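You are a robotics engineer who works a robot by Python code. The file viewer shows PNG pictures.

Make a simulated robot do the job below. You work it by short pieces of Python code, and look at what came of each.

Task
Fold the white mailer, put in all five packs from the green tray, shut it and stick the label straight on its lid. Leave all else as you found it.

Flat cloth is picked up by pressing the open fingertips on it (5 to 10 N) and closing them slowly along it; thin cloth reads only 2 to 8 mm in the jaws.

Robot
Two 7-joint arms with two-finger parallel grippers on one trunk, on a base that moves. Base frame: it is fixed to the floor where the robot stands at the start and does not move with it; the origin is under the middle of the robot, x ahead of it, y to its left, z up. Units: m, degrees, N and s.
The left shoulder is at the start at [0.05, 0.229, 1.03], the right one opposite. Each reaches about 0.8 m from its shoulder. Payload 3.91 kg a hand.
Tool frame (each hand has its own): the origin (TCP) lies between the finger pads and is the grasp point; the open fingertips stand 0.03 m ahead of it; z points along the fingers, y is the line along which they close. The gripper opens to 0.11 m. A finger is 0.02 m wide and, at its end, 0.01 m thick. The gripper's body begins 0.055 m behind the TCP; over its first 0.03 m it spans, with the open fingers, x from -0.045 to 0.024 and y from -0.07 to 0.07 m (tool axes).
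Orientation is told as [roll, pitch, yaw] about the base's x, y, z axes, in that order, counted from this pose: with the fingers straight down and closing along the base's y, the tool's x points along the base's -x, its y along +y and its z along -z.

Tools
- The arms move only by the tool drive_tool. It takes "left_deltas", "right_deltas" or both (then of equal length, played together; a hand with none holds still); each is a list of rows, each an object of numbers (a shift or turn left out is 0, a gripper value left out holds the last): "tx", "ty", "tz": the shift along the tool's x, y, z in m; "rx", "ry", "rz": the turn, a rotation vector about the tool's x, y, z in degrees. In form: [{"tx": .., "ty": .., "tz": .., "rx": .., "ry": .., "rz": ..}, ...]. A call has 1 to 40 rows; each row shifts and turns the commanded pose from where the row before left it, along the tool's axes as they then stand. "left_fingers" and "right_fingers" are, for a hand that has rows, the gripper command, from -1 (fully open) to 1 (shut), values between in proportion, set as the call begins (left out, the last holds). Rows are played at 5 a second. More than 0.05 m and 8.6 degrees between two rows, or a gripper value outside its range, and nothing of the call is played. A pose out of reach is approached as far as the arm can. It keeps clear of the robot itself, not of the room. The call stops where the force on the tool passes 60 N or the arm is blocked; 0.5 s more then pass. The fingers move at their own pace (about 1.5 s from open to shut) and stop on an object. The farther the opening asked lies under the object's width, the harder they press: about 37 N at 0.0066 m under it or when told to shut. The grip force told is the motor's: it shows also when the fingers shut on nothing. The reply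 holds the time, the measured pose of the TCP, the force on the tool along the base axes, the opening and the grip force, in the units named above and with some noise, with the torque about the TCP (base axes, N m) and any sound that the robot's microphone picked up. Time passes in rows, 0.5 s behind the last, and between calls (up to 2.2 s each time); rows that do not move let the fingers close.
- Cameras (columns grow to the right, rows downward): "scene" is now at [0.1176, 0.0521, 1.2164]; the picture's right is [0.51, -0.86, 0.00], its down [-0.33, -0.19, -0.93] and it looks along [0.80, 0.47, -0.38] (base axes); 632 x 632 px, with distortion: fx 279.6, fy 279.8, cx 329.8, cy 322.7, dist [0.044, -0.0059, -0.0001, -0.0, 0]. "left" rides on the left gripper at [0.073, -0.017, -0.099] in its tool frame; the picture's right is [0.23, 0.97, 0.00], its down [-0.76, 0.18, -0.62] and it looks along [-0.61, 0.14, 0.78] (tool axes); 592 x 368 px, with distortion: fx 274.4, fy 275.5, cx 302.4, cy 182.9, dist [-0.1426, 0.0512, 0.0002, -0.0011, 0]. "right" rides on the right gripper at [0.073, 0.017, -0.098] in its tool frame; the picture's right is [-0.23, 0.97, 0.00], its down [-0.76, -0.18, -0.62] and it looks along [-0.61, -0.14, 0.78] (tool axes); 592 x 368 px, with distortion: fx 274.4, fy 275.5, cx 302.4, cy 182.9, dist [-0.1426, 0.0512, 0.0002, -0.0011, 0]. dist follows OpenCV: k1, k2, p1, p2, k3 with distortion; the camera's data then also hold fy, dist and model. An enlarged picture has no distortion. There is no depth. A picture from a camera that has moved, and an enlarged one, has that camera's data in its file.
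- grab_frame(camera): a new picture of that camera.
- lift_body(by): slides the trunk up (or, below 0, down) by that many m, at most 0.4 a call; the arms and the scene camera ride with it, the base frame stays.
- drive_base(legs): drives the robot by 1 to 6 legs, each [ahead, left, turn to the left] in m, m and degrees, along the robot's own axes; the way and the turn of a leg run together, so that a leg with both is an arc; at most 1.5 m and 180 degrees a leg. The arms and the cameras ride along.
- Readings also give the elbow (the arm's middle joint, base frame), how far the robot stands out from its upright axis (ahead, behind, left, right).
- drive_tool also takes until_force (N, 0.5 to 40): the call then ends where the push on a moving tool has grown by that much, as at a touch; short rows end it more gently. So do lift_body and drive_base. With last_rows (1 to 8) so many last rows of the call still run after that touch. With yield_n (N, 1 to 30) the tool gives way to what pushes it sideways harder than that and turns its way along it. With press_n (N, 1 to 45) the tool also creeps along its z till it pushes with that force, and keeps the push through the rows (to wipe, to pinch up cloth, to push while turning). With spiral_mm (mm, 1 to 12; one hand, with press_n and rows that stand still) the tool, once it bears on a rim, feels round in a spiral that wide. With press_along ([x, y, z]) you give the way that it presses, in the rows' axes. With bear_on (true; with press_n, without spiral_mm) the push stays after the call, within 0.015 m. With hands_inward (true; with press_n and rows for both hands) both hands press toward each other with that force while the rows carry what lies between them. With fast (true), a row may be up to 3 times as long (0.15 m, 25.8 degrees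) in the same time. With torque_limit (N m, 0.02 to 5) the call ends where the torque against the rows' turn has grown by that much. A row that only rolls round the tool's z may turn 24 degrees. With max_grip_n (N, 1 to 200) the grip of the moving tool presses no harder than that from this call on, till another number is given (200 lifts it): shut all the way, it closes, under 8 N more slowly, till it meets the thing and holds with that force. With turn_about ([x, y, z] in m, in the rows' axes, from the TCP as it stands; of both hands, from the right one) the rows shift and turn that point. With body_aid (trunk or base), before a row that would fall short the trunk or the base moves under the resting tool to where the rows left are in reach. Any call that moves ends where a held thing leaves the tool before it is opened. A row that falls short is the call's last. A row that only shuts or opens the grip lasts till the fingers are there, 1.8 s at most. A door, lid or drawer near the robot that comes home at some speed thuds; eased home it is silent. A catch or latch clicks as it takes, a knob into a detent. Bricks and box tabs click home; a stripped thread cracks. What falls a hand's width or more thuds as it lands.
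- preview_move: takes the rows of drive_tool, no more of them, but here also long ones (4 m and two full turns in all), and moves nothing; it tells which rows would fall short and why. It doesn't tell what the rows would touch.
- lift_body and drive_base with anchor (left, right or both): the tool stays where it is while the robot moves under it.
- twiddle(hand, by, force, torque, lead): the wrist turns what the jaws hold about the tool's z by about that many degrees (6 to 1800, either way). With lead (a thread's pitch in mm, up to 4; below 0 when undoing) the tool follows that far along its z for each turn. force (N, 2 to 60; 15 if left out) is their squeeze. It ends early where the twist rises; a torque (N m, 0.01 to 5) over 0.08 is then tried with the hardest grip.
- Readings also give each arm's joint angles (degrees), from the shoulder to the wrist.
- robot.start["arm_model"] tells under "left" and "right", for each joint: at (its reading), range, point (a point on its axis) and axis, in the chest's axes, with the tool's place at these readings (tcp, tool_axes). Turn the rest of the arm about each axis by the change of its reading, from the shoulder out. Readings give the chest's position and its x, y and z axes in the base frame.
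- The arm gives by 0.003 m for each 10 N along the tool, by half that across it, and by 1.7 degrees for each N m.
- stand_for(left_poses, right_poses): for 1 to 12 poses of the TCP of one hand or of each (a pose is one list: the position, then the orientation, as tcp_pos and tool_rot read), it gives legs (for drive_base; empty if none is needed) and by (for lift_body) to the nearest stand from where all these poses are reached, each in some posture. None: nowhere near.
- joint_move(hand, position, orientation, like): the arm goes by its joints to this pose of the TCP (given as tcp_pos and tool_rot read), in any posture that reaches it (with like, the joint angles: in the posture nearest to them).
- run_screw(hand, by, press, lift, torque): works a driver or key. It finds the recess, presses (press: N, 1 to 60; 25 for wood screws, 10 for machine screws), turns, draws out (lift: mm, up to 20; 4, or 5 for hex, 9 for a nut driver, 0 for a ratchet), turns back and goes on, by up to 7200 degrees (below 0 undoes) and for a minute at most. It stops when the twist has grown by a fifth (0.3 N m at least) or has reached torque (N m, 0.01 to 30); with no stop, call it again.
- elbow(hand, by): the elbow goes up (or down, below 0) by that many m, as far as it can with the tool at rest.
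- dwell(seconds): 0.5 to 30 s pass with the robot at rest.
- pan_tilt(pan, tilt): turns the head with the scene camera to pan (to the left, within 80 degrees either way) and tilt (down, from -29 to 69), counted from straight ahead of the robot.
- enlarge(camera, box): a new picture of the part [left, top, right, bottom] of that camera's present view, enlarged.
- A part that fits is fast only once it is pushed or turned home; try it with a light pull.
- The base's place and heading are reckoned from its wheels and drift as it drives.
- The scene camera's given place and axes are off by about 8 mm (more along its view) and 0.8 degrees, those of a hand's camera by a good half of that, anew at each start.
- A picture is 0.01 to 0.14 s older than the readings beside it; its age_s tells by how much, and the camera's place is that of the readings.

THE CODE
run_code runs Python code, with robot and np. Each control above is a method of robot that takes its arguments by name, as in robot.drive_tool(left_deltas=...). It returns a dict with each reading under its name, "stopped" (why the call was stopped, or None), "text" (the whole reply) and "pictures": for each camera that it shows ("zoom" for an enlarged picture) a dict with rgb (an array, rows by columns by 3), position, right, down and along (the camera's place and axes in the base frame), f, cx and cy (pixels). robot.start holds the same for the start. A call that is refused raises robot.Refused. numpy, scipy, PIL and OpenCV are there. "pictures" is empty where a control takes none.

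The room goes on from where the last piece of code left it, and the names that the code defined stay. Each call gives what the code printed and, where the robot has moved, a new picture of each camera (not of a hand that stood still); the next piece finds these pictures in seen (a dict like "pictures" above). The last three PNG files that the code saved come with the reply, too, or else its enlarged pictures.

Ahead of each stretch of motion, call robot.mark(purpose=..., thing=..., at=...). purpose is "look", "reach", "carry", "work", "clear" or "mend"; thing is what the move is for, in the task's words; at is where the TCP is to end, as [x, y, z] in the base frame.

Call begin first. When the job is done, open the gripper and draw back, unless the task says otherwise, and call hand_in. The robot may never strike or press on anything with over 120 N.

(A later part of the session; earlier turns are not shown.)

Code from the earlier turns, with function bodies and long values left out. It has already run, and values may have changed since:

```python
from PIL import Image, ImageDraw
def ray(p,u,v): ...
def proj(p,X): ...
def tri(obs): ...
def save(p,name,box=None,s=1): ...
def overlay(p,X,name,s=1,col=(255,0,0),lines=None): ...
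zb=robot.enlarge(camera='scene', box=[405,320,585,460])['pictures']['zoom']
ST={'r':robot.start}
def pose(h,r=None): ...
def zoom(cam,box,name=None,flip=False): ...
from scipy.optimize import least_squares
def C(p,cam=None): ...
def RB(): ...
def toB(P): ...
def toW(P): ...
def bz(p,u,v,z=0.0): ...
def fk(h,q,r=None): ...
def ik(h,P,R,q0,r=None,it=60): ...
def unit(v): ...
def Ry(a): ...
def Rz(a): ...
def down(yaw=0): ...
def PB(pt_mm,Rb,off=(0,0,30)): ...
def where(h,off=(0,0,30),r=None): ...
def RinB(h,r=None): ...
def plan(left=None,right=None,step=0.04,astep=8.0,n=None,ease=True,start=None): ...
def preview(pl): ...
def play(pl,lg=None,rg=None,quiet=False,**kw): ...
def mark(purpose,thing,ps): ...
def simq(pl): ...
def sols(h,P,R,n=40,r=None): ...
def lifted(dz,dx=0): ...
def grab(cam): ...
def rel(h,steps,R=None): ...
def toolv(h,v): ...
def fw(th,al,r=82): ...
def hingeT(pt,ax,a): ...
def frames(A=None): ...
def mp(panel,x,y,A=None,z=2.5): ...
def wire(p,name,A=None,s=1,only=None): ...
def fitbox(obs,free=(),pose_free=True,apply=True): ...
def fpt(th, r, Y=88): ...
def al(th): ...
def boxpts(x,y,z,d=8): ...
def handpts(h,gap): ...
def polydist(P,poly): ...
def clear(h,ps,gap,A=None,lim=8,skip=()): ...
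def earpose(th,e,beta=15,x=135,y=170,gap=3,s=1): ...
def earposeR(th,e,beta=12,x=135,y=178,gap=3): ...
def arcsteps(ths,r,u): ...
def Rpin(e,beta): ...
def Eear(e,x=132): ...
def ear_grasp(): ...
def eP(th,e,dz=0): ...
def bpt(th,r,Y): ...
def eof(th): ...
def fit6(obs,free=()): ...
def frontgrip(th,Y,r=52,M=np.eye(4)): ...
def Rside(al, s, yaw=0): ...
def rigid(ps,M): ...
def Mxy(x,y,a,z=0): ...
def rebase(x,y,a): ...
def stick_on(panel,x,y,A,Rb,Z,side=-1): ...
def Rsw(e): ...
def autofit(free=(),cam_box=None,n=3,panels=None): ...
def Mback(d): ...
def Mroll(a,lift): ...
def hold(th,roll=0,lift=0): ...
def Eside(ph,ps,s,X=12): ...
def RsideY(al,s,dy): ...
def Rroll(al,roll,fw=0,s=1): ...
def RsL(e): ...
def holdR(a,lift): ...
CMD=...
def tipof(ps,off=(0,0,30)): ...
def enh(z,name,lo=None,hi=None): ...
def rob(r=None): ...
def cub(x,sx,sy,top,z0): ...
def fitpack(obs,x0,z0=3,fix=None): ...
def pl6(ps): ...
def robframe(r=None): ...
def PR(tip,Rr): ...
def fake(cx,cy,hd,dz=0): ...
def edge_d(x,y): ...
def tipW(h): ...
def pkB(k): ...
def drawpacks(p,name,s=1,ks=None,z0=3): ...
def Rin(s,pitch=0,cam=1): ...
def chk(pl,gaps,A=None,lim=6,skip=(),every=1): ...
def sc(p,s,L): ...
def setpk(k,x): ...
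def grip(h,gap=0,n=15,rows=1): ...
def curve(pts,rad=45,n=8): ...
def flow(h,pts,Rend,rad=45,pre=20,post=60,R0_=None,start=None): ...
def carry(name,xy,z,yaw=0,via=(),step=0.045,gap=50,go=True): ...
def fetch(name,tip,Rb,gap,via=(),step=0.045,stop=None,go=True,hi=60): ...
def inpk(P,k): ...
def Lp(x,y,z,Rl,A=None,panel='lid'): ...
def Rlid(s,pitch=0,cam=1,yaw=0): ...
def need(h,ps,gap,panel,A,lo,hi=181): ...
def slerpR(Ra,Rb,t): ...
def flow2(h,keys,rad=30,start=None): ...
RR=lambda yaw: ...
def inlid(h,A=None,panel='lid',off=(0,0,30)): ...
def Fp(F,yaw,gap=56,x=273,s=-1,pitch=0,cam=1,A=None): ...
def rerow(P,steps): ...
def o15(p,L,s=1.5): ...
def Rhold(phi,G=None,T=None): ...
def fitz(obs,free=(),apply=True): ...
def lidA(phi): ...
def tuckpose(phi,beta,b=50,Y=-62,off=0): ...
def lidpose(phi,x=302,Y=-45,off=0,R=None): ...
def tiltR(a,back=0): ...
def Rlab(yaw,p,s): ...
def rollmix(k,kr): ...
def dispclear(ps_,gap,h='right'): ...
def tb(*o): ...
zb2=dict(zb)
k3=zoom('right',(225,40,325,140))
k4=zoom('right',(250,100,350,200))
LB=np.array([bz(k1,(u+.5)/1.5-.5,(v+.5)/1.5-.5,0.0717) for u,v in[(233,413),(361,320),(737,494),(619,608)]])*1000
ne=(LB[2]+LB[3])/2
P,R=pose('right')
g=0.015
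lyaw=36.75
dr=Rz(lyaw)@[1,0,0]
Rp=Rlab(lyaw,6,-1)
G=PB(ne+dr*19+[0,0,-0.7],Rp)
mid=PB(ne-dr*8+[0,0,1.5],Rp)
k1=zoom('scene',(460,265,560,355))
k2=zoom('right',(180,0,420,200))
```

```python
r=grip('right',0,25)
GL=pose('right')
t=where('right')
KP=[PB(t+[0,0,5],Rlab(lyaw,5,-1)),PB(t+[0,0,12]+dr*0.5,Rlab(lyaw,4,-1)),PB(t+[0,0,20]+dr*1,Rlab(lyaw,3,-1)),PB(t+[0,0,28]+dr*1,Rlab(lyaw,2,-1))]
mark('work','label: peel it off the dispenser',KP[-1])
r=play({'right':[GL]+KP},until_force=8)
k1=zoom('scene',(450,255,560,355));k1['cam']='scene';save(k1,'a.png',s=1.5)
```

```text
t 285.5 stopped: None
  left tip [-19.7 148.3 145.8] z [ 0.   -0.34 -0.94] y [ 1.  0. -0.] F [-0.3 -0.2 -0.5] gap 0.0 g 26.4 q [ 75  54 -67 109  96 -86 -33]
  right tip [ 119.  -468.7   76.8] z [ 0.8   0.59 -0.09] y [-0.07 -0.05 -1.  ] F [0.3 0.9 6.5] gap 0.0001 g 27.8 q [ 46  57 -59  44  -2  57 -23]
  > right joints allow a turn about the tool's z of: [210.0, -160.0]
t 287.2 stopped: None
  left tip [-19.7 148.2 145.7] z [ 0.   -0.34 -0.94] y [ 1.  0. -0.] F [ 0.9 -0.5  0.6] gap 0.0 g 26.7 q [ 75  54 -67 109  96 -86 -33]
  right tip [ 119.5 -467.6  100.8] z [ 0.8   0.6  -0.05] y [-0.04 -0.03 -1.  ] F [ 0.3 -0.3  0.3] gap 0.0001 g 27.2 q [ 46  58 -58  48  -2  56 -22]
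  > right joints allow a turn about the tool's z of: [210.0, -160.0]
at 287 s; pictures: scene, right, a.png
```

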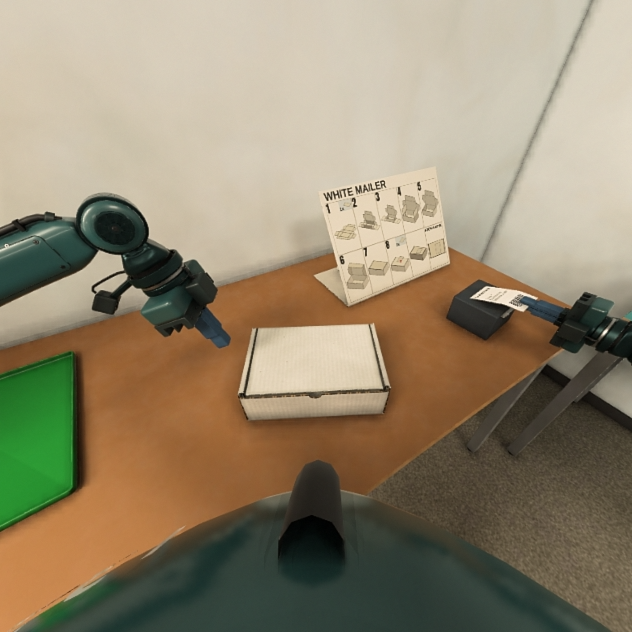

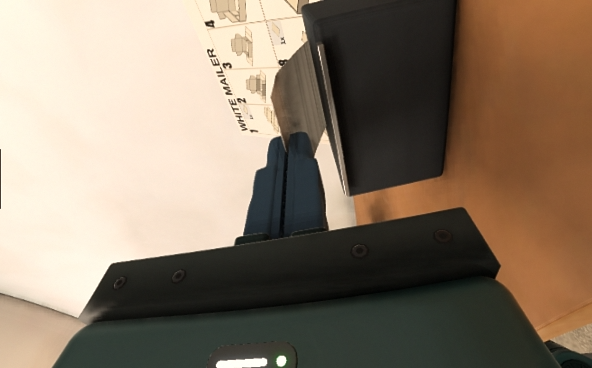

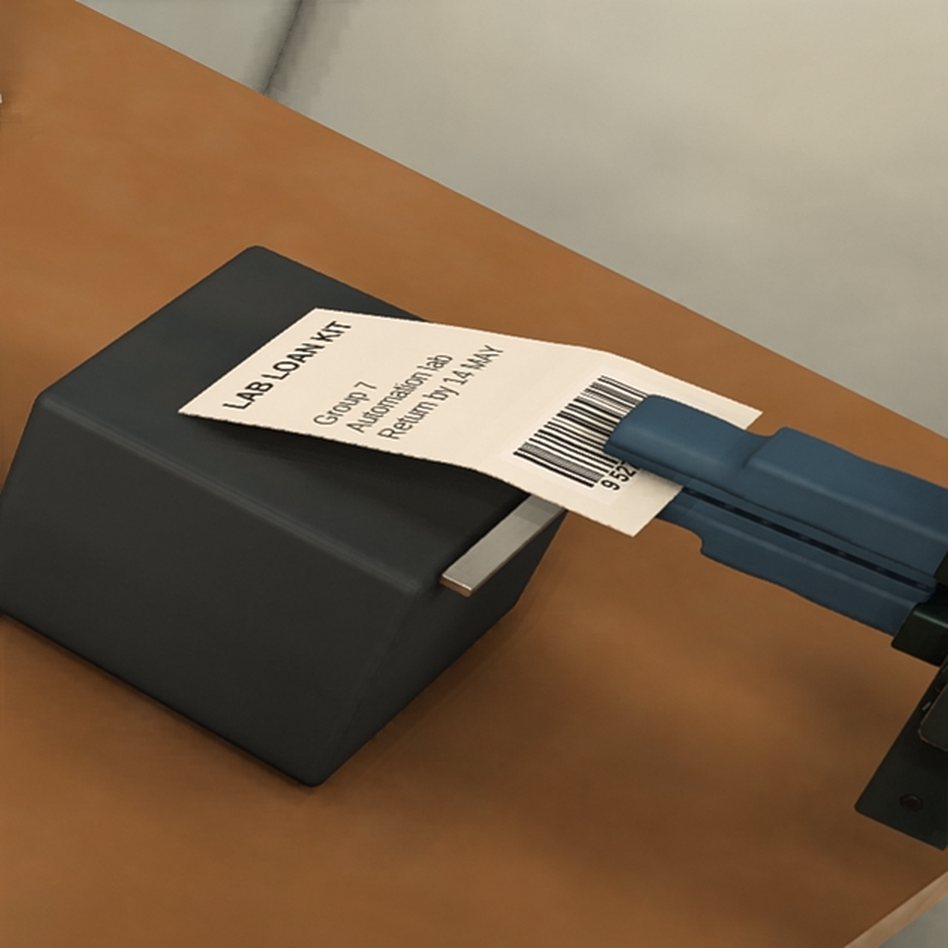

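```python
k1['cam']='scene'
for u,v in[(178,413),(316,308)]: print(((bz(k1,(u+.5)/1.5-.5,(v+.5)/1.5-.5,0.0717)*1000-ne)@Rz(lyaw)).round(1))
def onplaneY(p,u,v,y,s=1.5):
    o,d=ray(C(p),(u+.5)/s-.5,(v+.5)/s-.5);o=(toB(o)*1000-ne)@Rz(lyaw);d=(d@RB())@Rz(lyaw);return (o+d*(y-o[1])/d[1]).round(1)
for u,v in[(178,413),(320,452),(480,470),(634,536)]: print(onplaneY(k1,u,v,38))
for u,v in[(316,308),(455,325),(610,351),(761,412)]: print(onplaneY(k1,u,v,-38))
print((bz(k1,315/1.5,786/1.5,0)*1000).round(1))
```

```text
[110.4  38.9   0. ]
[111.1 -37.7   0. ]
[110.7  38.   -0.6]
[73.4 38.   8.2]
[37.6 38.  24.1]
[ 0.8 38.  26.1]
[111.2 -38.   -0.2]
[ 75.9 -38.   12.9]
[ 39.  -38.   24.5]
[  1.7 -38.   26. ]
[  95.  -412.3    0. ]
at 287 s; pictures: none, as the robot has not moved
```

```python
t=where('right')
KP=[PB(t+[0,0,h]+dr*a,Rlab(lyaw,2,-1)) for h,a in((8,2),(17,5),(27,8),(38,10),(50,10))]
mark('work','label: peel it off the dispenser',KP[-1])
r=play({'right':[pose('right')]+KP},until_force=6)
k1=zoom('scene',(450,235,570,355));k1['cam']='scene';save(k1,'a.png',s=1.5)
```

```text
t 289.6 stopped: None
  left tip [-19.7 148.2 145.6] z [ 0.   -0.34 -0.94] y [ 1.  0. -0.] F [ 0.1 -0.5 -0.5] gap 0.0 g 26.8 q [ 75  54 -67 109  96 -86 -33]
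  right tip [ 128.2 -461.3  148.7] z [ 0.8   0.6  -0.04] y [-0.03 -0.02 -1.  ] F [-0.1  0.2 -0.3] gap 0.0001 g 27.4 q [ 49  62 -58  55  -3  52 -17]
  > right joints allow a turn about the tool's z of: [200.0, -170.0]
at 290 s; pictures: scene, right, a.png
```

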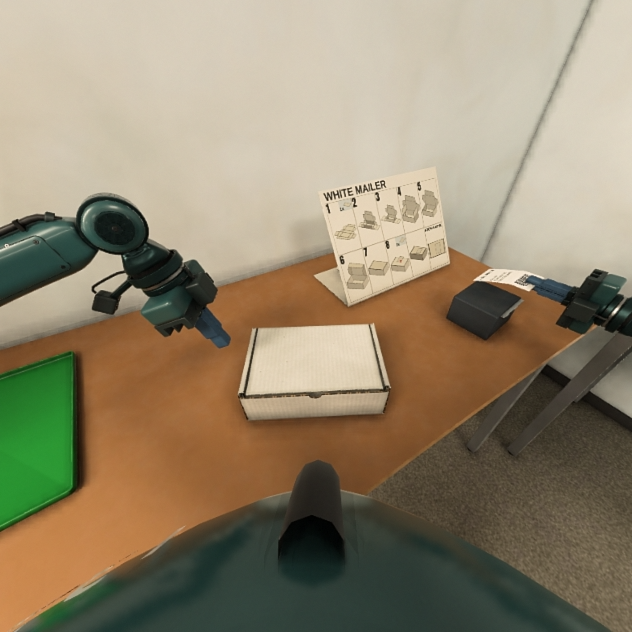

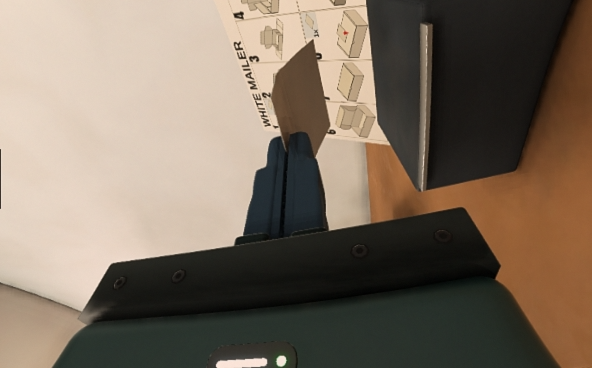

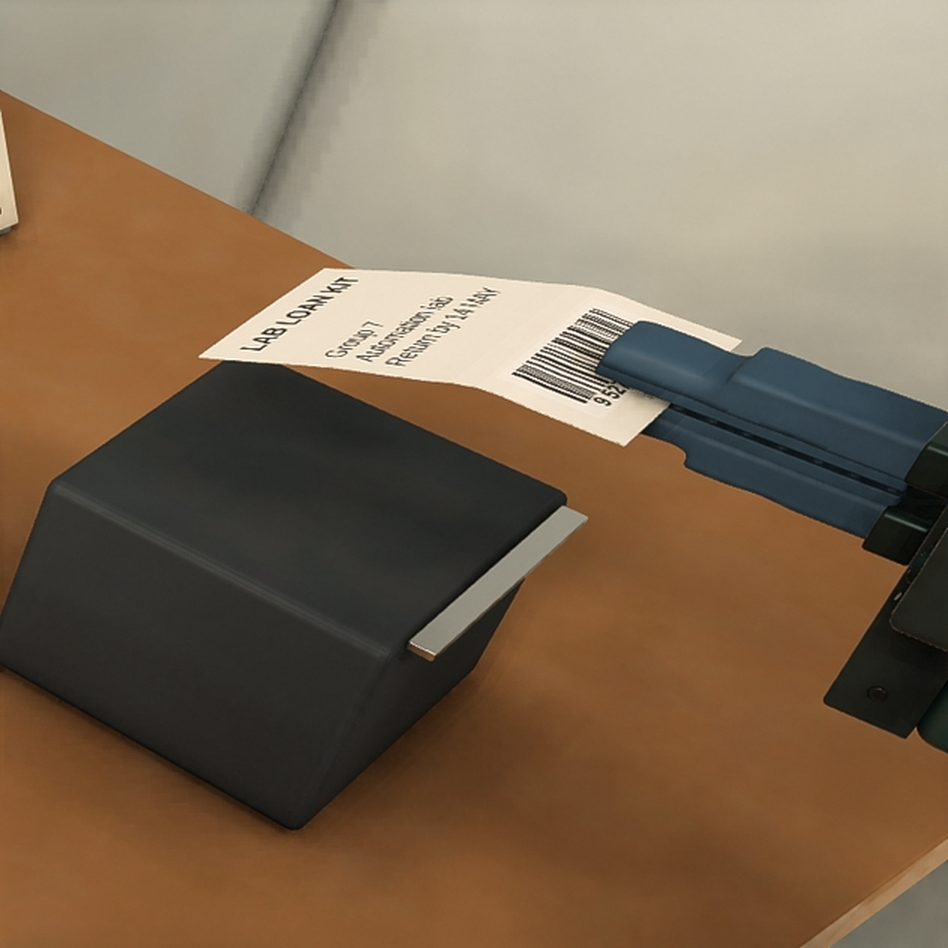

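```python
k1['cam']='scene'
k2=zoom('right',(240,20,380,170));k2['cam']='right';enh(k2,'a.png')
for p in(30,40,50):
    for nm,ps_ in(('place',PB((-33,0,97),Rlab(0,p,-1))),('above',PB((-5,0,170),Rlab(0,p,-1)))):
        print(p,nm,[(o[0].round().astype(int).tolist(),round(o[1]),(toB(o[2][3])*1000).round().astype(int).tolist()) for o in sols('right',*ps_,n=30)[:5]])
```

```text
30 place [([19, 3, -60, 121, -31, -93, -42], 22, [-323, -231, 42]), ([110, -8, -130, 121, -142, 86, -127], 15, [-141, -189, 426]), ([3, -9, -49, 121, -41, -80, -58], 14, [-401, -166, 30]), ([43, 12, -78, 121, -14, -103, -18], 12, [-226, -284, 109]), ([-1, -13, -46, 121, 136, 76, 117], 10, [-423, -143, 33])]
30 above [([118, 0, -122, 121, -136, 81, -139], 23, [-156, -230, 470]), ([19, -13, -47, 121, -34, -94, -62], 10, [-321, -152, 53]), ([75, 13, -88, 121, 16, -105, 2], 10, [-142, -295, 253]), ([54, 9, -72, 121, -2, -108, -21], 7, [-183, -273, 155]), ([12, -19, -43, 121, 141, 89, 111], 4, [-351, -120, 53])]
40 place [([96, 7, -113, 120, 37, -90, 30], 24, [-127, -267, 355]), ([116, -5, -128, 120, -132, 73, -133], 18, [-150, -204, 453]), ([22, -2, -54, 120, -23, -101, -47], 14, [-309, -207, 49]), ([64, 13, -88, 120, 15, -104, 0], 11, [-162, -296, 200]), ([3, -18, -43, 120, 142, 88, 111], 5, [-397, -119, 44])]
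40 above [([125, 1, -123, 118, 58, -68, 35], 24, [-174, -233, 501]), ([125, 1, -123, 118, -122, 68, -145], 24, [-174, -233, 501]), ([83, 13, -88, 118, 34, -101, 4], 14, [-135, -298, 293]), ([25, -16, -43, 118, -27, -106, -64], 7, [-290, -139, 72]), ([61, 9, -70, 118, 15, -111, -17], 4, [-164, -274, 187])]
50 place [([99, 9, -111, 117, 50, -82, 24], 27, [-131, -276, 376]), ([109, 4, -119, 117, -125, 73, -149], 23, [-140, -252, 426]), ([73, 14, -88, 117, 34, -100, 3], 15, [-146, -298, 241]), ([16, -15, -43, 117, -25, -105, -63], 8, [-331, -142, 52]), ([57, 11, -75, 117, -159, 108, 169], 3, [-177, -284, 168])]
50 above [([96, 14, -94, 114, 55, -90, 8], 25, [-134, -299, 363]), ([75, 12, -75, 114, 39, -106, -7], 9, [-140, -289, 255])]
at 290 s; pictures: a.png
```

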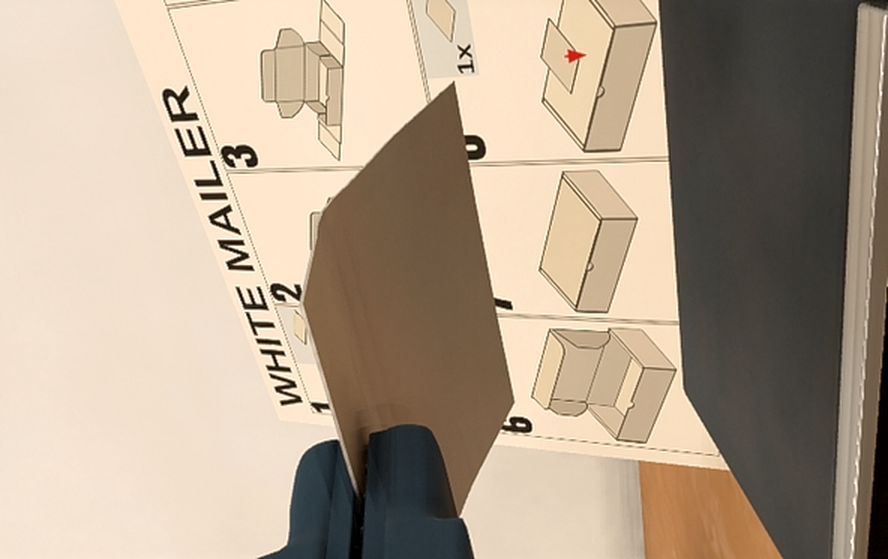

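```python
for pe in(35,45):
    KR=[PB((70,-330,185),Rlab(28,pe*0.55,-1)),PB((10,-130,190),Rlab(10,pe*0.95,-1)),PB((-10,0,178),Rlab(0,pe,-1)),PB((-33,0,98),Rlab(0,pe,-1))]
    pl=plan(right=flow2('right',KR,rad=[60,60,30]),step=0.04);preview(pl);simq(pl)
def fake2(cx,cy,hd,dz=0):
    r=fake(cx,cy,hd,dz);r['chest position'][2]=ST['r']['chest position'][2]+dz;return r
for c in[(-568,128,-25),(-540,130,-20),(-600,100,-10)]:
    f_=fake2(*c);print(c)
    for pe in (35,):
        so=sols('right',*PB((-33,0,97),Rlab(0,pe,-1)),n=30,r=f_);print('  R',[(o[0].round().astype(int).tolist(),round(o[1]),int(toB(o[2][3])[2]*1000)) for o in so if o[0][5]>0][:4])
    q,e,pts=ik('left',*PB((55,0,86),Rin(1,60,-1)),ST['r']['left_joint angles'],f_,it=100);print('  L',q.round(),round(e,4))
```

```text
preview 16 rows: every row is in reach
right 0 [ 49.  62. -58.  55.  -3.  52. -17.] err 0.0000 elbow [-323. -501.  235.] wrist [ -48. -593.  157.]
right 4 [ 74.  81. -89. 105. -40.   9.  32.] err 0.0000 elbow [-385. -534.  314.] wrist [-106. -446.  245.]
right 8 [  97.   66. -107.  132.   26.  -46.  -14.] err 0.0000 elbow [-310. -512.  344.] wrist [-153. -260.  292.]
right 12 [ 91.  28. -96. 129.  31. -91.   6.] err 0.0000 elbow [-160. -373.  333.] wrist [-182.  -74.  307.]
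right 16 [  85.   10. -108.  121.   25.  -98.   23.] err 0.0000 elbow [-130. -279.  300.] wrist [-213.    0.  224.]
preview 16 rows: every row is in reach
right 0 [ 49.  62. -58.  55.  -3.  52. -17.] err 0.0000 elbow [-323. -501.  235.] wrist [ -48. -593.  157.]
right 4 [ 82.  80. -94. 105. -63.  14.  57.] err 0.0000 elbow [-381. -533.  321.] wrist [-100. -444.  262.]
right 8 [  78.   64.  -80.  129. -136.   56.  146.] err 0.0000 elbow [-303. -507.  305.] wrist [-137. -257.  318.]
right 12 [  73.   26.  -73.  125. -144.  100.  167.] err 0.0000 elbow [-166. -361.  253.] wrist [-158.  -72.  337.]
right 16 [  58.   12.  -79.  119. -163.  106.  171.] err 0.0063 elbow [-176. -289.  172.] wrist [-189.   -0.  254.]
(-568, 128, -25)
  R [([105, -1, -126, 97, -149, 51, -158], 14, 399), ([70, 10, -88, 97, -161, 68, 162], 3, 226)]
  L [ 71.  34. -67.  69.  88. -71. -36.] 0.0
(-540, 130, -20)
  R []
  L [ 72.  28. -69.  71.  87. -71. -33.] 0.0
(-600, 100, -10)
  R [([105, 10, -128, 102, -148, 58, -155], 16, 400), ([20, -15, -25, 102, 162, 73, 103], 2, 59)]
  L [ 80.   0. -65.  24.  89. -75. -63.] 0.0
at 290 s; pictures: scene
```

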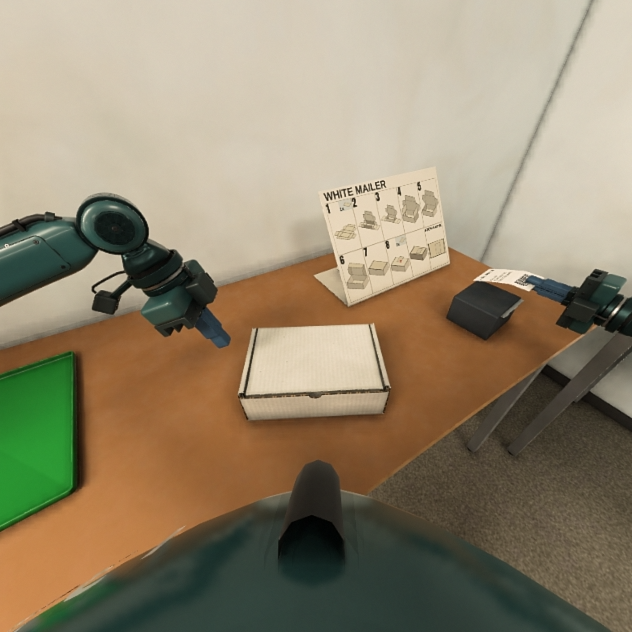

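```python
LS,LW=38.0,38.0
def labpts(x):
    """label corners in tool mm: rows near,h1,h2,far; cols left,right. x: depth, side, yaw, th1, th2. tool y points down, tool x to the right"""
    g,sd,yw,t1,t2=x[:5];a=np.radians([0,t1,t1+t2]);c=np.r_[[[0,0]],np.cumsum(LS*np.c_[np.cos(a),np.sin(a)],0)]
    X=np.array([[[s*LW,d,f] for s in(-1,1)] for f,d in c]);return X@Ry(yw).T+[sd,0,30-g]
def fitlab(obs,x0,r=None,w=0.3):
    P,R=pose('right',r);cs=[C(o[0]) for o in obs]
    def res(x):
        X=labpts(x);out=[]
        for c,(p,u,v,i,j) in zip(cs,obs):
            W=P+R@X[i,j]/1000+({'scene':x[5:8],'left':x[8:11]}.get(p['cam'],np.zeros(3)))/1000;out+=list((proj(c,W)[0]-[u,v])/c['f']*np.dot(W-c['position'],c['along'])*1000)
        return np.r_[out,x[5:]*w]
    s=least_squares(res,np.r_[x0[:5],np.zeros(6)]);print(s.x.round(2),res(s.x)[:-6].round(1));return s.x
ob=o15(k2,[(455,81,3,1),(514,402,3,0),(322,211,1,1),(302,301,0,1)])+o15(k1,[(623,445,0,0),(742,341,0,1),(477,386,1,0),(606,287,1,1),(199,357,3,0),(325,268,3,1)])
XL=fitlab(ob,[18,0,0,15,5])
_=fitlab(ob[:4],[18,0,0,15,5])
```

```text
[18.79  0.24 -0.01 15.6   5.49 -0.75  0.76 -2.28  0.    0.    0.  ] [ 0.2 -0.4  0.3 -0.1  0.3 -0.   0.2  0.4  0.7  0.1  0.7 -0.2  0.   0.
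 -1.6  0.3 -0.1 -0.4  0.3 -0.2]
[18.86  0.51 -0.24 18.1  -0.    0.    0.    0.    0.    0.    0.  ] [-0.  -0.2  0.   0.2  0.3 -0.2  0.1  0.1]
at 290 s; pictures: none, as the robot has not moved
```

```python
g3=zoom('left',(170,10,450,230));g3['cam']='left';wire(g3,'a.png',s=1.5,only=('lid','sL','front','tL'))
g5=zoom('scene',(220,290,400,440));g5['cam']='scene';save(g5,'c.png',s=1.5)
PP=33
hov=PB((-10,0,165),Rlab(0,PP,-1))
q0=np.array(ST['r']['right_joint angles']);q1,e,_=ik('right',*hov,[88,12,-100,120,28,-98,12],it=15);print(q0,q1.round(),e)
Q=[q0+(q1-q0)*t for t in np.linspace(0,1,21)]
for q in Q[::2]:
    P,R,pts,_=fk('right',q);Rb=RB().T@R;print(tipof((P,R)),Rb[:,2].round(2),Rb[:,1].round(2))
```

```text
[ 48.9  62.4 -57.8  55.4  -2.9  51.8 -16.9] [  89.   12.  -98.  121.   29. -100.   15.] 1.4283839891929762e-16
[ 127.3 -460.5  149.7] [ 0.8   0.6  -0.04] [-0.03 -0.02 -1.  ]
[ 175.6 -397.8  155.4] [ 0.84  0.55 -0.02] [-0.07  0.08 -0.99]
[ 209.4 -329.7  162.9] [ 0.87  0.5  -0.03] [-0.13  0.17 -0.98]
[ 227.3 -258.5  169.9] [ 0.88  0.46 -0.07] [-0.21  0.24 -0.95]
[ 228.3 -187.6  174.8] [ 0.89  0.44 -0.14] [-0.29  0.29 -0.91]
[ 212.7 -121.3  176.4] [ 0.88  0.41 -0.23] [-0.37  0.31 -0.87]
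[182.1 -64.4 174.6] [ 0.87  0.37 -0.33] [-0.45  0.3  -0.84]
[139.8 -21.5 170. ] [ 0.85  0.32 -0.43] [-0.51  0.26 -0.82]
[ 90.2   4.  164.7] [ 0.83  0.24 -0.51] [-0.55  0.2  -0.81]
[ 38.7  10.7 161.7] [ 0.82  0.13 -0.55] [-0.57  0.11 -0.82]
[-10.  -0. 165.] [ 0.84 -0.   -0.54] [-0.54  0.   -0.84]
at 290 s; pictures: a.png, c.png
```

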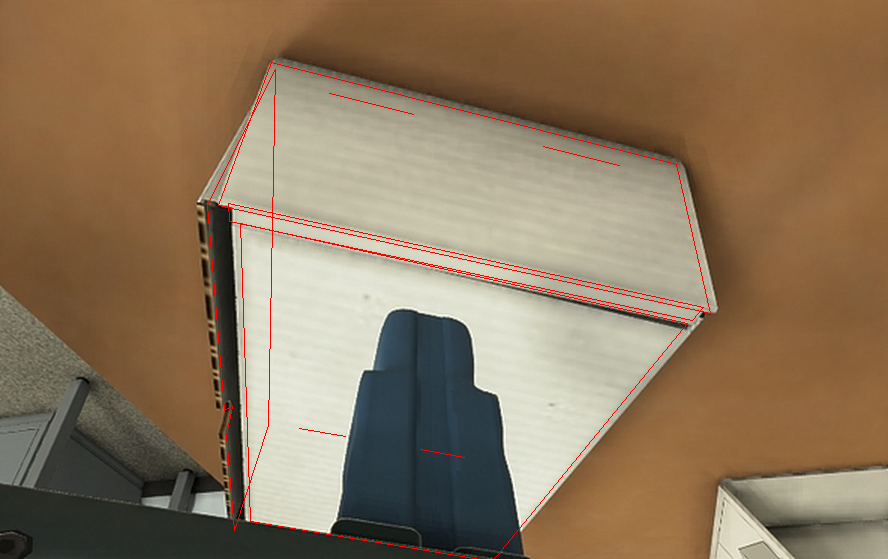

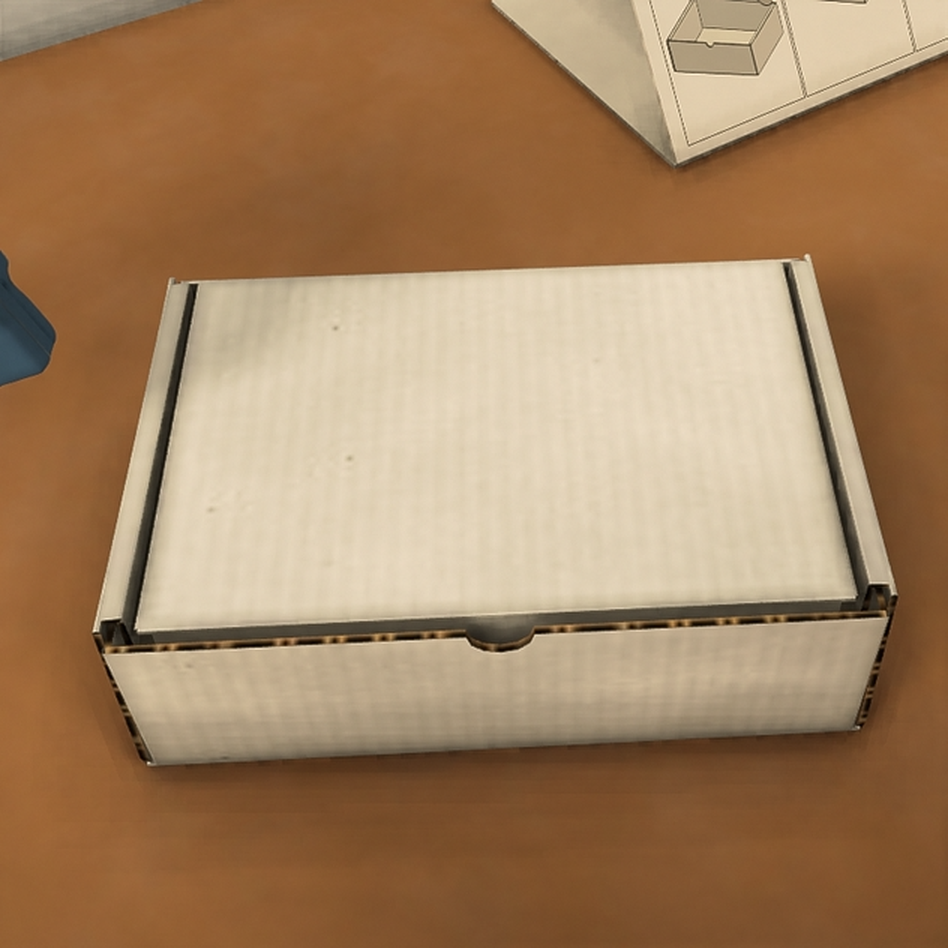

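```python
obS=o15(g5,[(134,631,'lid',321,117.5,0),(855,597,'lid',321,-117.5,0),(196,283,'lid',163,117.5,0),(784,262,'lid',163,-117.5,0),(93,633,'sL',-82.5,212,0),(896,594,'sR',-82.5,-212,0),(104,654,'front',-164,125.5,0),(885,616,'front',-164,-125.5,0),(147,763,'sL',-82.5,128.5,0),(864,727,'sR',-82.5,-128.5,0)])
obL=o15(g3,[(273,58,'sL',-82.5,128.5,0),(683,160,'sL',82.5,128.5,0),(717,311,'sL',82.5,212,0),(219,204,'sL',-82.5,212,0),(197,203,'front',-164,125.5,0),(687,325,'lid',163,117.5,0)])
fitz(obS,('front','back','lid'),apply=False);fitz(obL,('front','back'),apply=False)
fitz(obS+obL,('front','back','lid'))
lc=mp('lid',242,0,z=0);print('lid centre',lc.round(1),mp('lid',163,0,z=0).round(1),mp('lid',321,0,z=0).round(1))
hov=PB((lc[0]-12,0,172),Rlab(0,PP,-1))
KR=[PB((85,-370,172),Rlab(30,8,-1)),PB((22,-180,186),Rlab(14,23,-1)),hov]
pl=plan(right=flow2('right',KR,rad=[50,70]),step=0.033)
preview(pl)
q=ST['r']['right_joint angles']
for p in pl['right']:
    q,e,pts=ik('right',*p,q,it=25);print(q.round())
```

```text
shift [-1.06  0.34 -0.19] {'front': 85.5, 'back': 92.5, 'lid': 89.3} res mm [ 0.2  0.   0.5  0.   0.7  0.2 -0.7 -0.1 -1.2 -0.8  0.9 -0.5 -1.  -0.2
  1.3 -0.1 -2.   0.3  0.4  0.1]
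shift [ 1.38 -0.34  0.29] {'front': 85.2, 'back': 92.2} res mm [ 0.4  0.2 -0.5 -0.4  0.  -0.9  0.4 -0.7 -0.1  0.3 -0.2  1.2]
shift [-0.26  0.12 -0.27] {'front': 85.3, 'back': 92.7, 'lid': 89.3} res mm [ 0.5 -0.2  0.4  0.1  1.1 -0.2 -0.4 -0.3 -0.9 -1.7  0.8 -1.  -0.8 -0.8
  1.3 -0.3 -1.7 -0.6  0.4 -0.5  0.  -1.2 -1.  -0.2 -0.5 -0.7 -0.  -1.8
 -0.4 -0.8 -1.4  1.2]
lid centre [-0.8  0.  81.2] [78.1  0.  83.9] [-79.8   0.   78.4]
preview 17 rows: every row is in reach
[ 49.  62. -58.  55.  -3.  52. -17.]
[ 46.  66. -57.  64.  -2.  46. -17.]
[ 43.  71. -56.  77.   1.  35. -18.]
[ 40.  75. -54.  88.   3.  25. -19.]
[ 38.  77. -53.  98.   5.  15. -20.]
[ 39.  79. -55. 107.   5.   5. -19.]
[ 44.  79. -60. 114.   6.  -6. -18.]
[ 49.  78. -64. 121.   9. -17. -20.]
[ 51.  75. -65. 127.  12. -29. -22.]
[ 53.  71. -65. 131.  14. -41. -23.]
[ 54.  64. -66. 134.  14. -53. -23.]
[ 55.  56. -67. 136.  14. -66. -22.]
[ 56.  48. -68. 136.  12. -77. -21.]
[ 58.  39. -70. 135.  11. -86. -20.]
[ 59.  31. -72. 133.  10. -95. -18.]
[  61.   22.  -74.  129.    9. -102.  -15.]
[  63.   15.  -76.  125.   10. -107.  -12.]
[  65.   11.  -78.  122.   11. -110.  -10.]
at 290 s; pictures: scene
```

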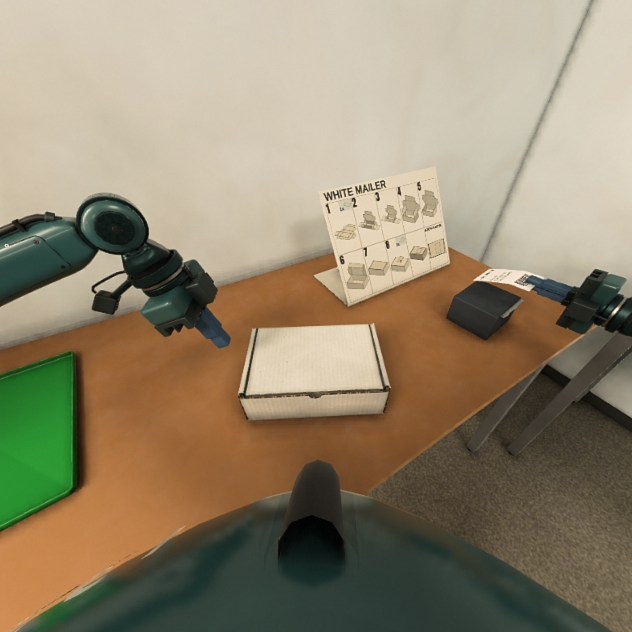

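```python
mark('carry','label to the lid of the mailer',hov)
r=play(pl);CMD['right']=hov
m1=zoom('scene',(235,290,395,420));m1['cam']='scene';save(m1,'a.png',s=1.5)
m2=zoom('right',(200,0,480,200));m2['cam']='right';save(m2,'b.png',s=1.5)
m3=grab('left');save(m3,'c.png',s=1.5)
```

```text
t 293.5 stopped: None
  left tip [-20.1 148.  145.6] z [ 0.   -0.34 -0.94] y [1.   0.01 0.  ] F [ 0.8 -0.4  0.9] gap 0.0 g 26.3 q [ 75  54 -67 109  96 -86 -33]
  right tip [-12.6   0.7 173.2] z [ 0.84 -0.   -0.54] y [-0.54  0.   -0.84] F [-0.7 -0.2 -0.2] gap 0.0001 g 27.6 q [  60    9  -74  122    6 -111  -15]
  > right joints allow a turn about the tool's z of: [120.0, -230.0]
at 293 s; pictures: scene, right, a.png, b.png, c.png
```

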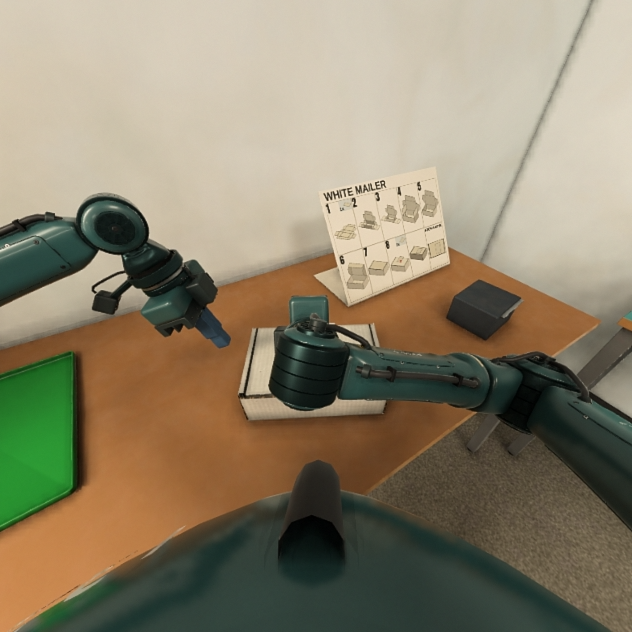

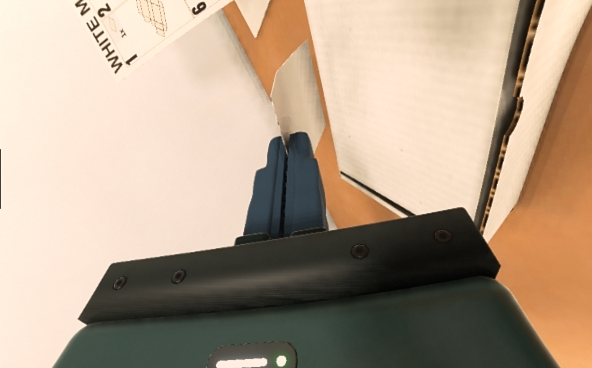

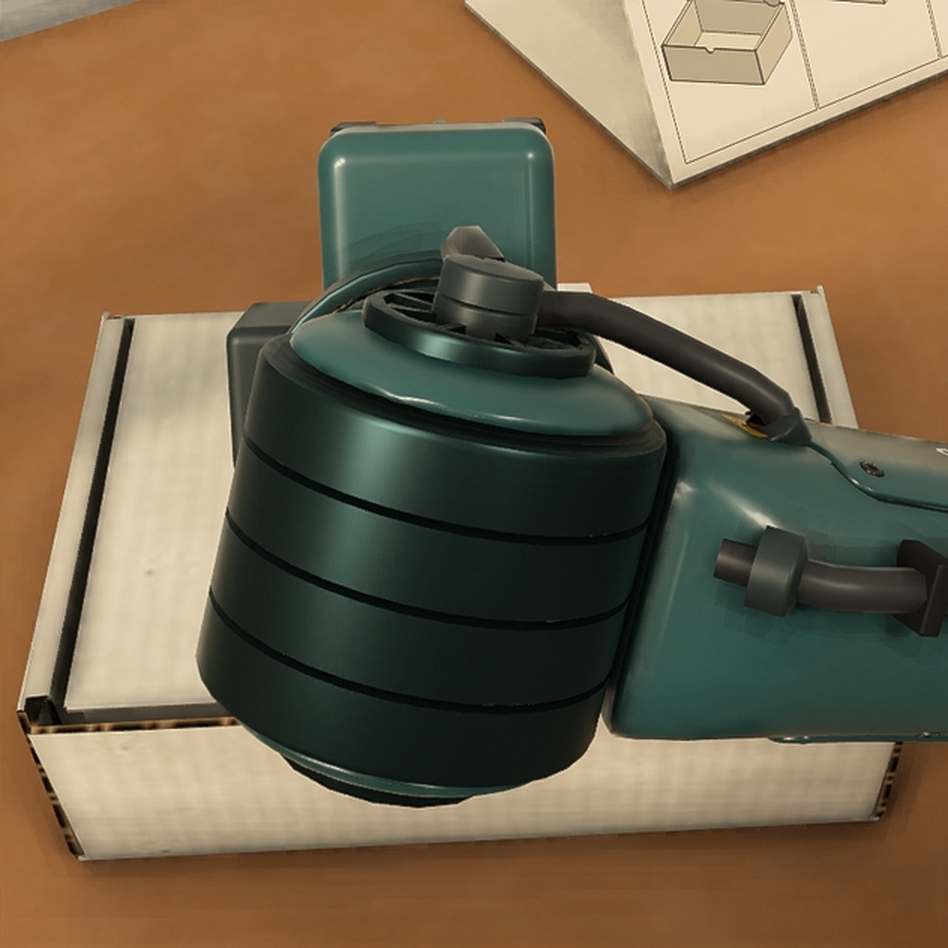

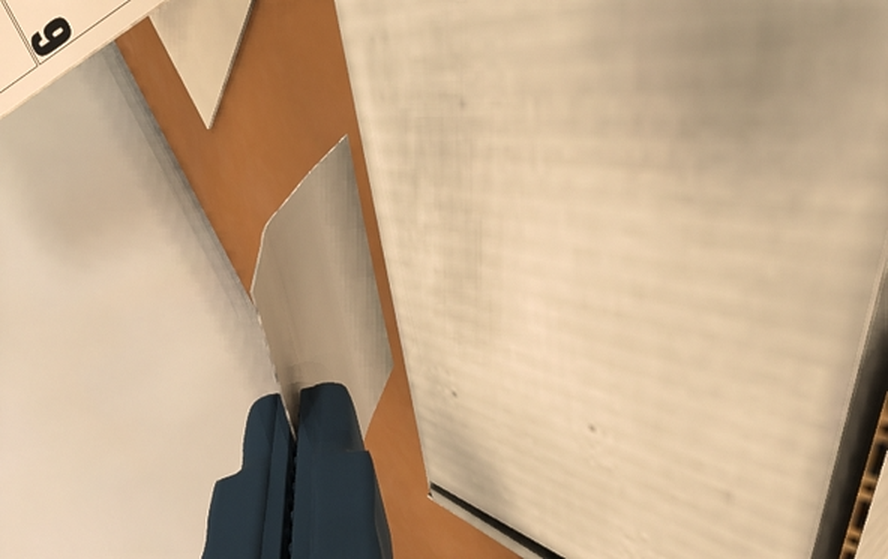

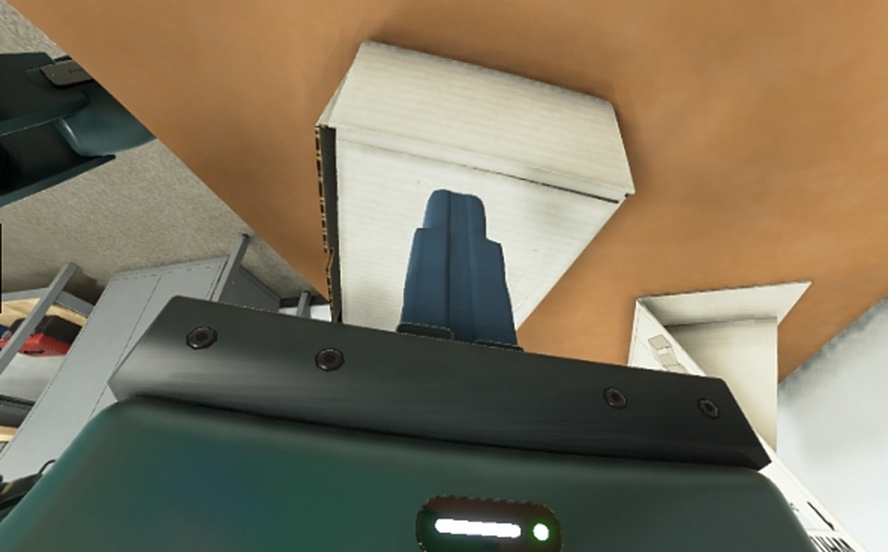

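```python
XL=fitlab(o15(m2,[(346,135,3,1),(392,370,3,0),(264,233,1,1),(252,292,0,1)]),XL)
def labB(x,ps_=None):
    P,R=ps_ or pose('right');return toB(P+labpts(x).reshape(-1,3)@R.T/1000)*1000
print(labB(XL).round(1))
m4=zoom('right',(290,0,592,260));m4['cam']='right';save(m4,'a.png',s=1.5)
im=Image.open('a.png');d=ImageDraw.Draw(im)
for pn,pts in(('lid',[(163,-117.5),(163,117.5),(321,117.5),(321,-117.5)]),('front',[(-164,-125.5),(-164,125.5),(-82,125.5)])):
    X=np.array([mp(pn,a,b,z=0) for a,b in pts]);uv=(proj(C(m4),toW(X/1000))+.5)*1.5-.5;d.line([tuple(a) for a in uv],fill=(255,0,0))
im.save('b.png')
```

```text
[22.1   1.08 -0.33 13.75 -0.    0.    0.    0.    0.    0.    0.  ] [-0.2  0.2  0.2  0.1  0.6 -1.1 -0.2  0.7]
[[-31.3  37.6 185.5]
 [-31.1 -38.4 185. ]
 [  0.7  37.8 164.9]
 [  0.8 -38.2 164.4]
 [ 26.8  38.  137.3]
 [ 26.9 -38.  136.8]
 [ 52.9  38.3 109.7]
 [ 53.1 -37.7 109.2]]
at 293 s; pictures: a.png, b.png
```

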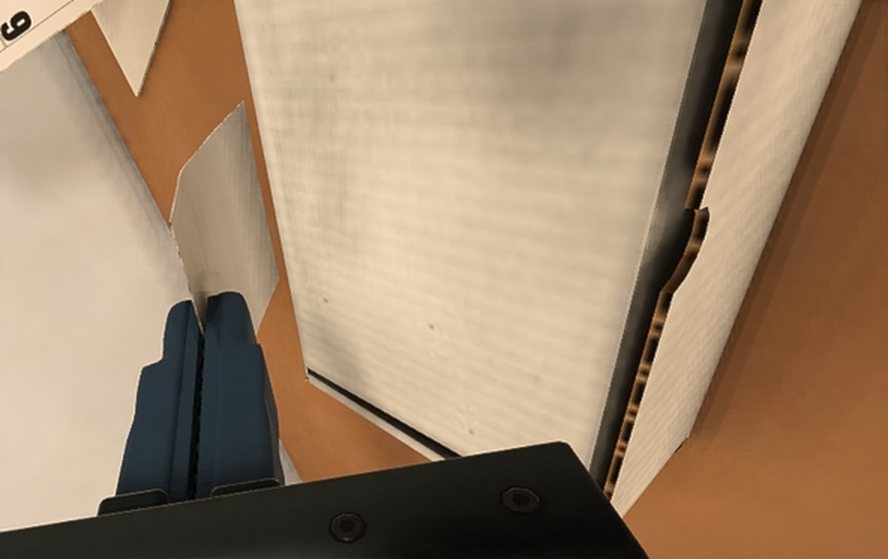

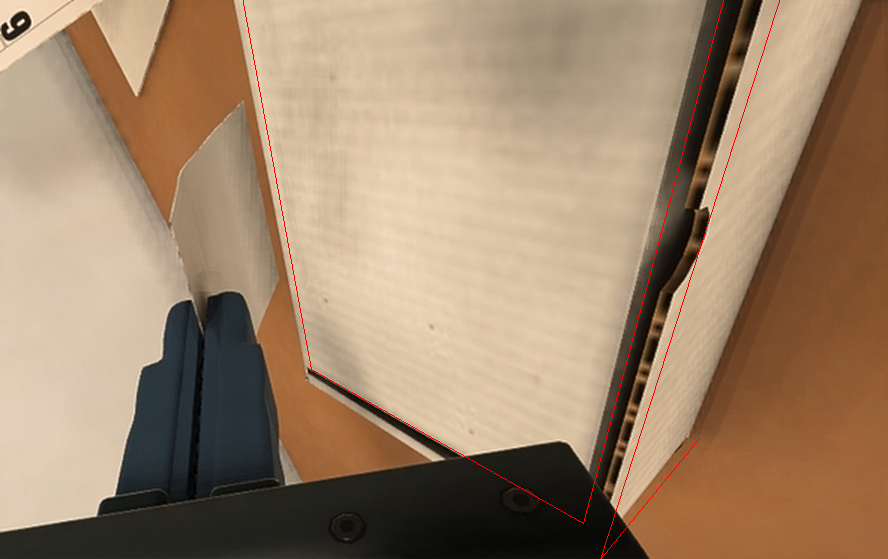

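```python
cm=C(m4)
def linepts(p,pts,s=1.5): return [((u+.5)/s-.5,(v+.5)/s-.5) for u,v in pts]
def fitlines(p,lines,points,zfree=False):
    c=C(p)
    def res(x):
        M=Mxy(x[0],x[1],x[2],x[3]);out=[]
        for (a,b),pts in lines:
            A,B=[toW((M@np.r_[q,1])[:3]/1000) for q in(a,b)]
            for u,v in linepts(p,pts):
                o,d=ray(c,u,v);n=unit(np.cross(d,B-A));out.append(np.dot(A-o,n)*1000)
        for a,(u,v) in points:
            W=toW((M@np.r_[a,1])[:3]/1000);out+=list((proj(c,W)[0]-linepts(p,[(u,v)])[0])/c['f']*np.dot(W-c['position'],c['along'])*1000)
        return np.r_[out,x[3]*(0.05 if zfree else 10)]
    s=least_squares(res,np.zeros(4));print(s.x.round(2),res(s.x).round(1));return s.x
rear=(np.array([80,-117,83.9]),np.array([80,117,83.9]))
lines=[(rear,[(235,2),(270,187),(306,366)]),((mp('lid',321,-117,z=0),mp('lid',321,117,z=0)),[(702,2),(655,205),(590,470)]),
 ((mp('front',-164,-125,z=0),mp('front',-164,125,z=0)),[(761,2),(709,195),(670,300),(612,495)]),
 ((mp('lid',163,117.5,z=0),mp('lid',321,117.5,z=0)),[(310,368),(460,455)]),
 ((np.array([-83.5,-125,0]),np.array([-83.5,125,0])),[(858,2),(775,225),(688,437)])]
pts=[(mp('front',-164,-11,z=0),(708,208)),(mp('front',-164,11,z=0),(672,292))]
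fitlines(m4,lines,pts);fitlines(m4,lines,pts,True)
P,R=pose('right');x=np.r_[18.8,0.3,0,12,4]
im=Image.fromarray(np.array(m2['rgb']).astype(np.uint8)).resize((888,559),Image.LANCZOS);d=ImageDraw.Draw(im)
X=labpts(x);W=P+np.r_[X[:,0],X[::-1,1],X[:1,0]]@R.T/1000;d.line([tuple(a) for a in (proj(C(m2),W)+.5)*1.5-.5],fill=(255,0,0));im.save('a.png')
print(labB(x).round(1))
```

```text
[ 2.9  -0.4  -0.03  0.02] [-0.8 -1.  -0.2 -0.7 -0.   0.4  0.2  1.3  0.1  0.3 -0.1 -1.  -1.7 -0.5
 -1.1 -2.3 -0.1  0.   0.1  0.2]
[ 2.43 -1.27 -0.1   1.08] [-0.2 -0.4  0.5 -0.8 -0.1  0.5  0.   1.2 -0.   0.3  0.2 -0.7 -1.9 -0.6
 -1.2 -2.1 -0.3  0.1 -0.   0.1]
[[-28.3  38.4 183.6]
 [-28.5 -37.6 183.3]
 [  3.6  38.4 163. ]
 [  3.4 -37.6 162.7]
 [ 30.6  38.4 136.2]
 [ 30.4 -37.6 135.9]
 [ 55.6  38.4 107.6]
 [ 55.4 -37.6 107.3]]
at 293 s; pictures: a.png
```

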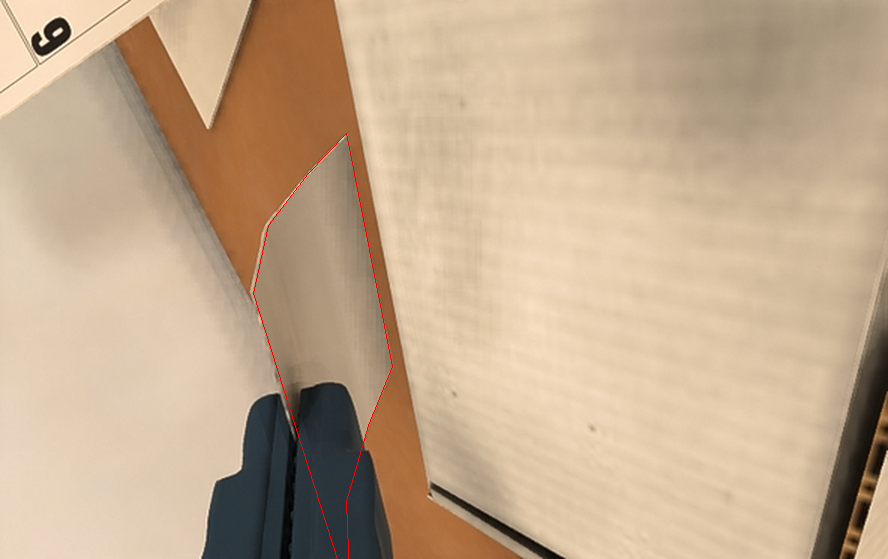

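```python
Rr=RinB('right');Rr=Rz(0.1)@Rr
offh=(0.3,0,30+19.2)
FE=np.array([58.5,-0.5,83.5])
h1now=where('right',offh);print(h1now)
def H1(al,rad=76): return FE+[-rad*np.cos(np.radians(al)),0,rad*np.sin(np.radians(al))]
pts=[H1(46.8)+[-1,0,16],H1(46.8)+[0,0,5],H1(44,75.8),H1(37,75.6),H1(30,75.5),H1(23,75.5),H1(16,75.6),H1(10,75.7),H1(5,75.8),H1(2,75.9),H1(0.6,76)]
PRr=[pose('right')]+[PB(p,Rr,off=offh) for p in pts]
print([tipof(p,offh).tolist() for p in PRr])
Ra=RinB('left');Rw=down(-180)
KL=[PB((25,110,150),slerpR(Ra,Rw,0.55)),PB((44,52,128),Rw)]
a=plan(left=flow2('left',KL,rad=40),n=len(PRr)-1,astep=8.4)['left'];print(len(a),len(PRr))
while len(PRr)<len(a): PRr.append(PRr[-1])
pl={'left':a,'right':PRr};preview(pl);simq({'left':a})
def handdist(pL,pR,gl=0,gr=0):
    from scipy.spatial import cKDTree
    A=np.concatenate(list(handpts('left',gl).values()))@pL[1].T+pL[0]*1000;B=np.concatenate(list(handpts('right',gr).values()))@pR[1].T+pR[0]*1000
    return round(cKDTree(A).query(B)[0].min())
print([handdist(x,y) for x,y in zip(a,PRr)],handdist(PB((40,0,83),Rw),PRr[-1]),handdist(PB((2,0,83),Rw),PRr[-1]))
print(clear('right',PRr[-1],0,lim=12))
```

```text
[  3.5197   0.3778 162.8471]
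[[3.5, 0.4, 162.8], [5.5, -0.5, 154.9], [6.5, -0.5, 143.9], [4.0, -0.5, 136.2], [-1.9, -0.5, 129.0], [-6.9, -0.5, 121.2], [-11.0, -0.5, 113.0], [-14.2, -0.5, 104.3], [-16.0, -0.5, 96.6], [-17.0, -0.5, 90.1], [-17.4, -0.5, 86.1], [-17.5, -0.5, 84.3]]
13 12
preview 12 rows: every row is in reach
left 0 [ 76.  54. -69. 109.  96. -85. -33.] err 0.0000 elbow [-200.  455.  292.] wrist [-21. 222. 353.]
left 4 [ 85.  44. -78.  98.  98. -89. -61.] err 0.0000 elbow [-161.  415.  314.] wrist [ 18. 178. 361.]
left 8 [ 91.  33. -87.  88.  97. -91. -92.] err 0.0000 elbow [-127.  362.  339.] wrist [ 43. 115. 361.]
left 12 [  94.   22.  -93.   83.   94.  -89. -117.] err 0.0000 elbow [-109.  311.  351.] wrist [ 44.  52. 348.]
[92, 91, 89, 89, 92, 91, 88, 86, 83, 79, 74, 70, 68] 58 20
{'f+/lid': 6}
at 293 s; pictures: scene
```

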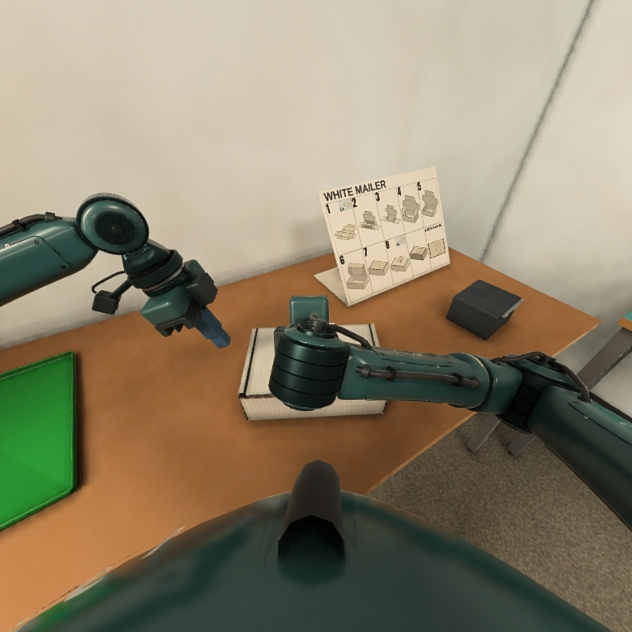

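```python
mark('carry','label onto the middle of the lid',PRr[-1])
r=play(pl);CMD['right']=PRr[-1];CMD['left']=a[-1]
print(where('right',offh))
m2=zoom('right',(200,0,480,200));m2['cam']='right';save(m2,'b.png',s=1.5)
m3=zoom('left',(60,0,460,250));m3['cam']='left';save(m3,'c.png',s=1.5)
```

```text
t 296.3 stopped: None
  left tip [ 43.4  52.6 128.8] z [-0.01  0.   -1.  ] y [-0. -1.  0.] F [ 0.2 -0.7 -0.1] gap 0.0 g 26.4 q [  84   22  -79   82   84  -98 -118]
  right tip [-33.8  -0.9  95.2] z [ 0.84 -0.   -0.54] y [-0.54  0.   -0.84] F [ 0.6  0.  -0.2] gap 0.0001 g 27.3 q [  52   13  -84  121   -4 -105   -8]
  > left joints allow a turn about the tool's z of: [50.0, -290.0]
  > right joints allow a turn about the tool's z of: [130.0, -230.0]
[-17.6883  -1.2406  84.8475]
at 296 s; pictures: scene, right, left, b.png, c.png
```

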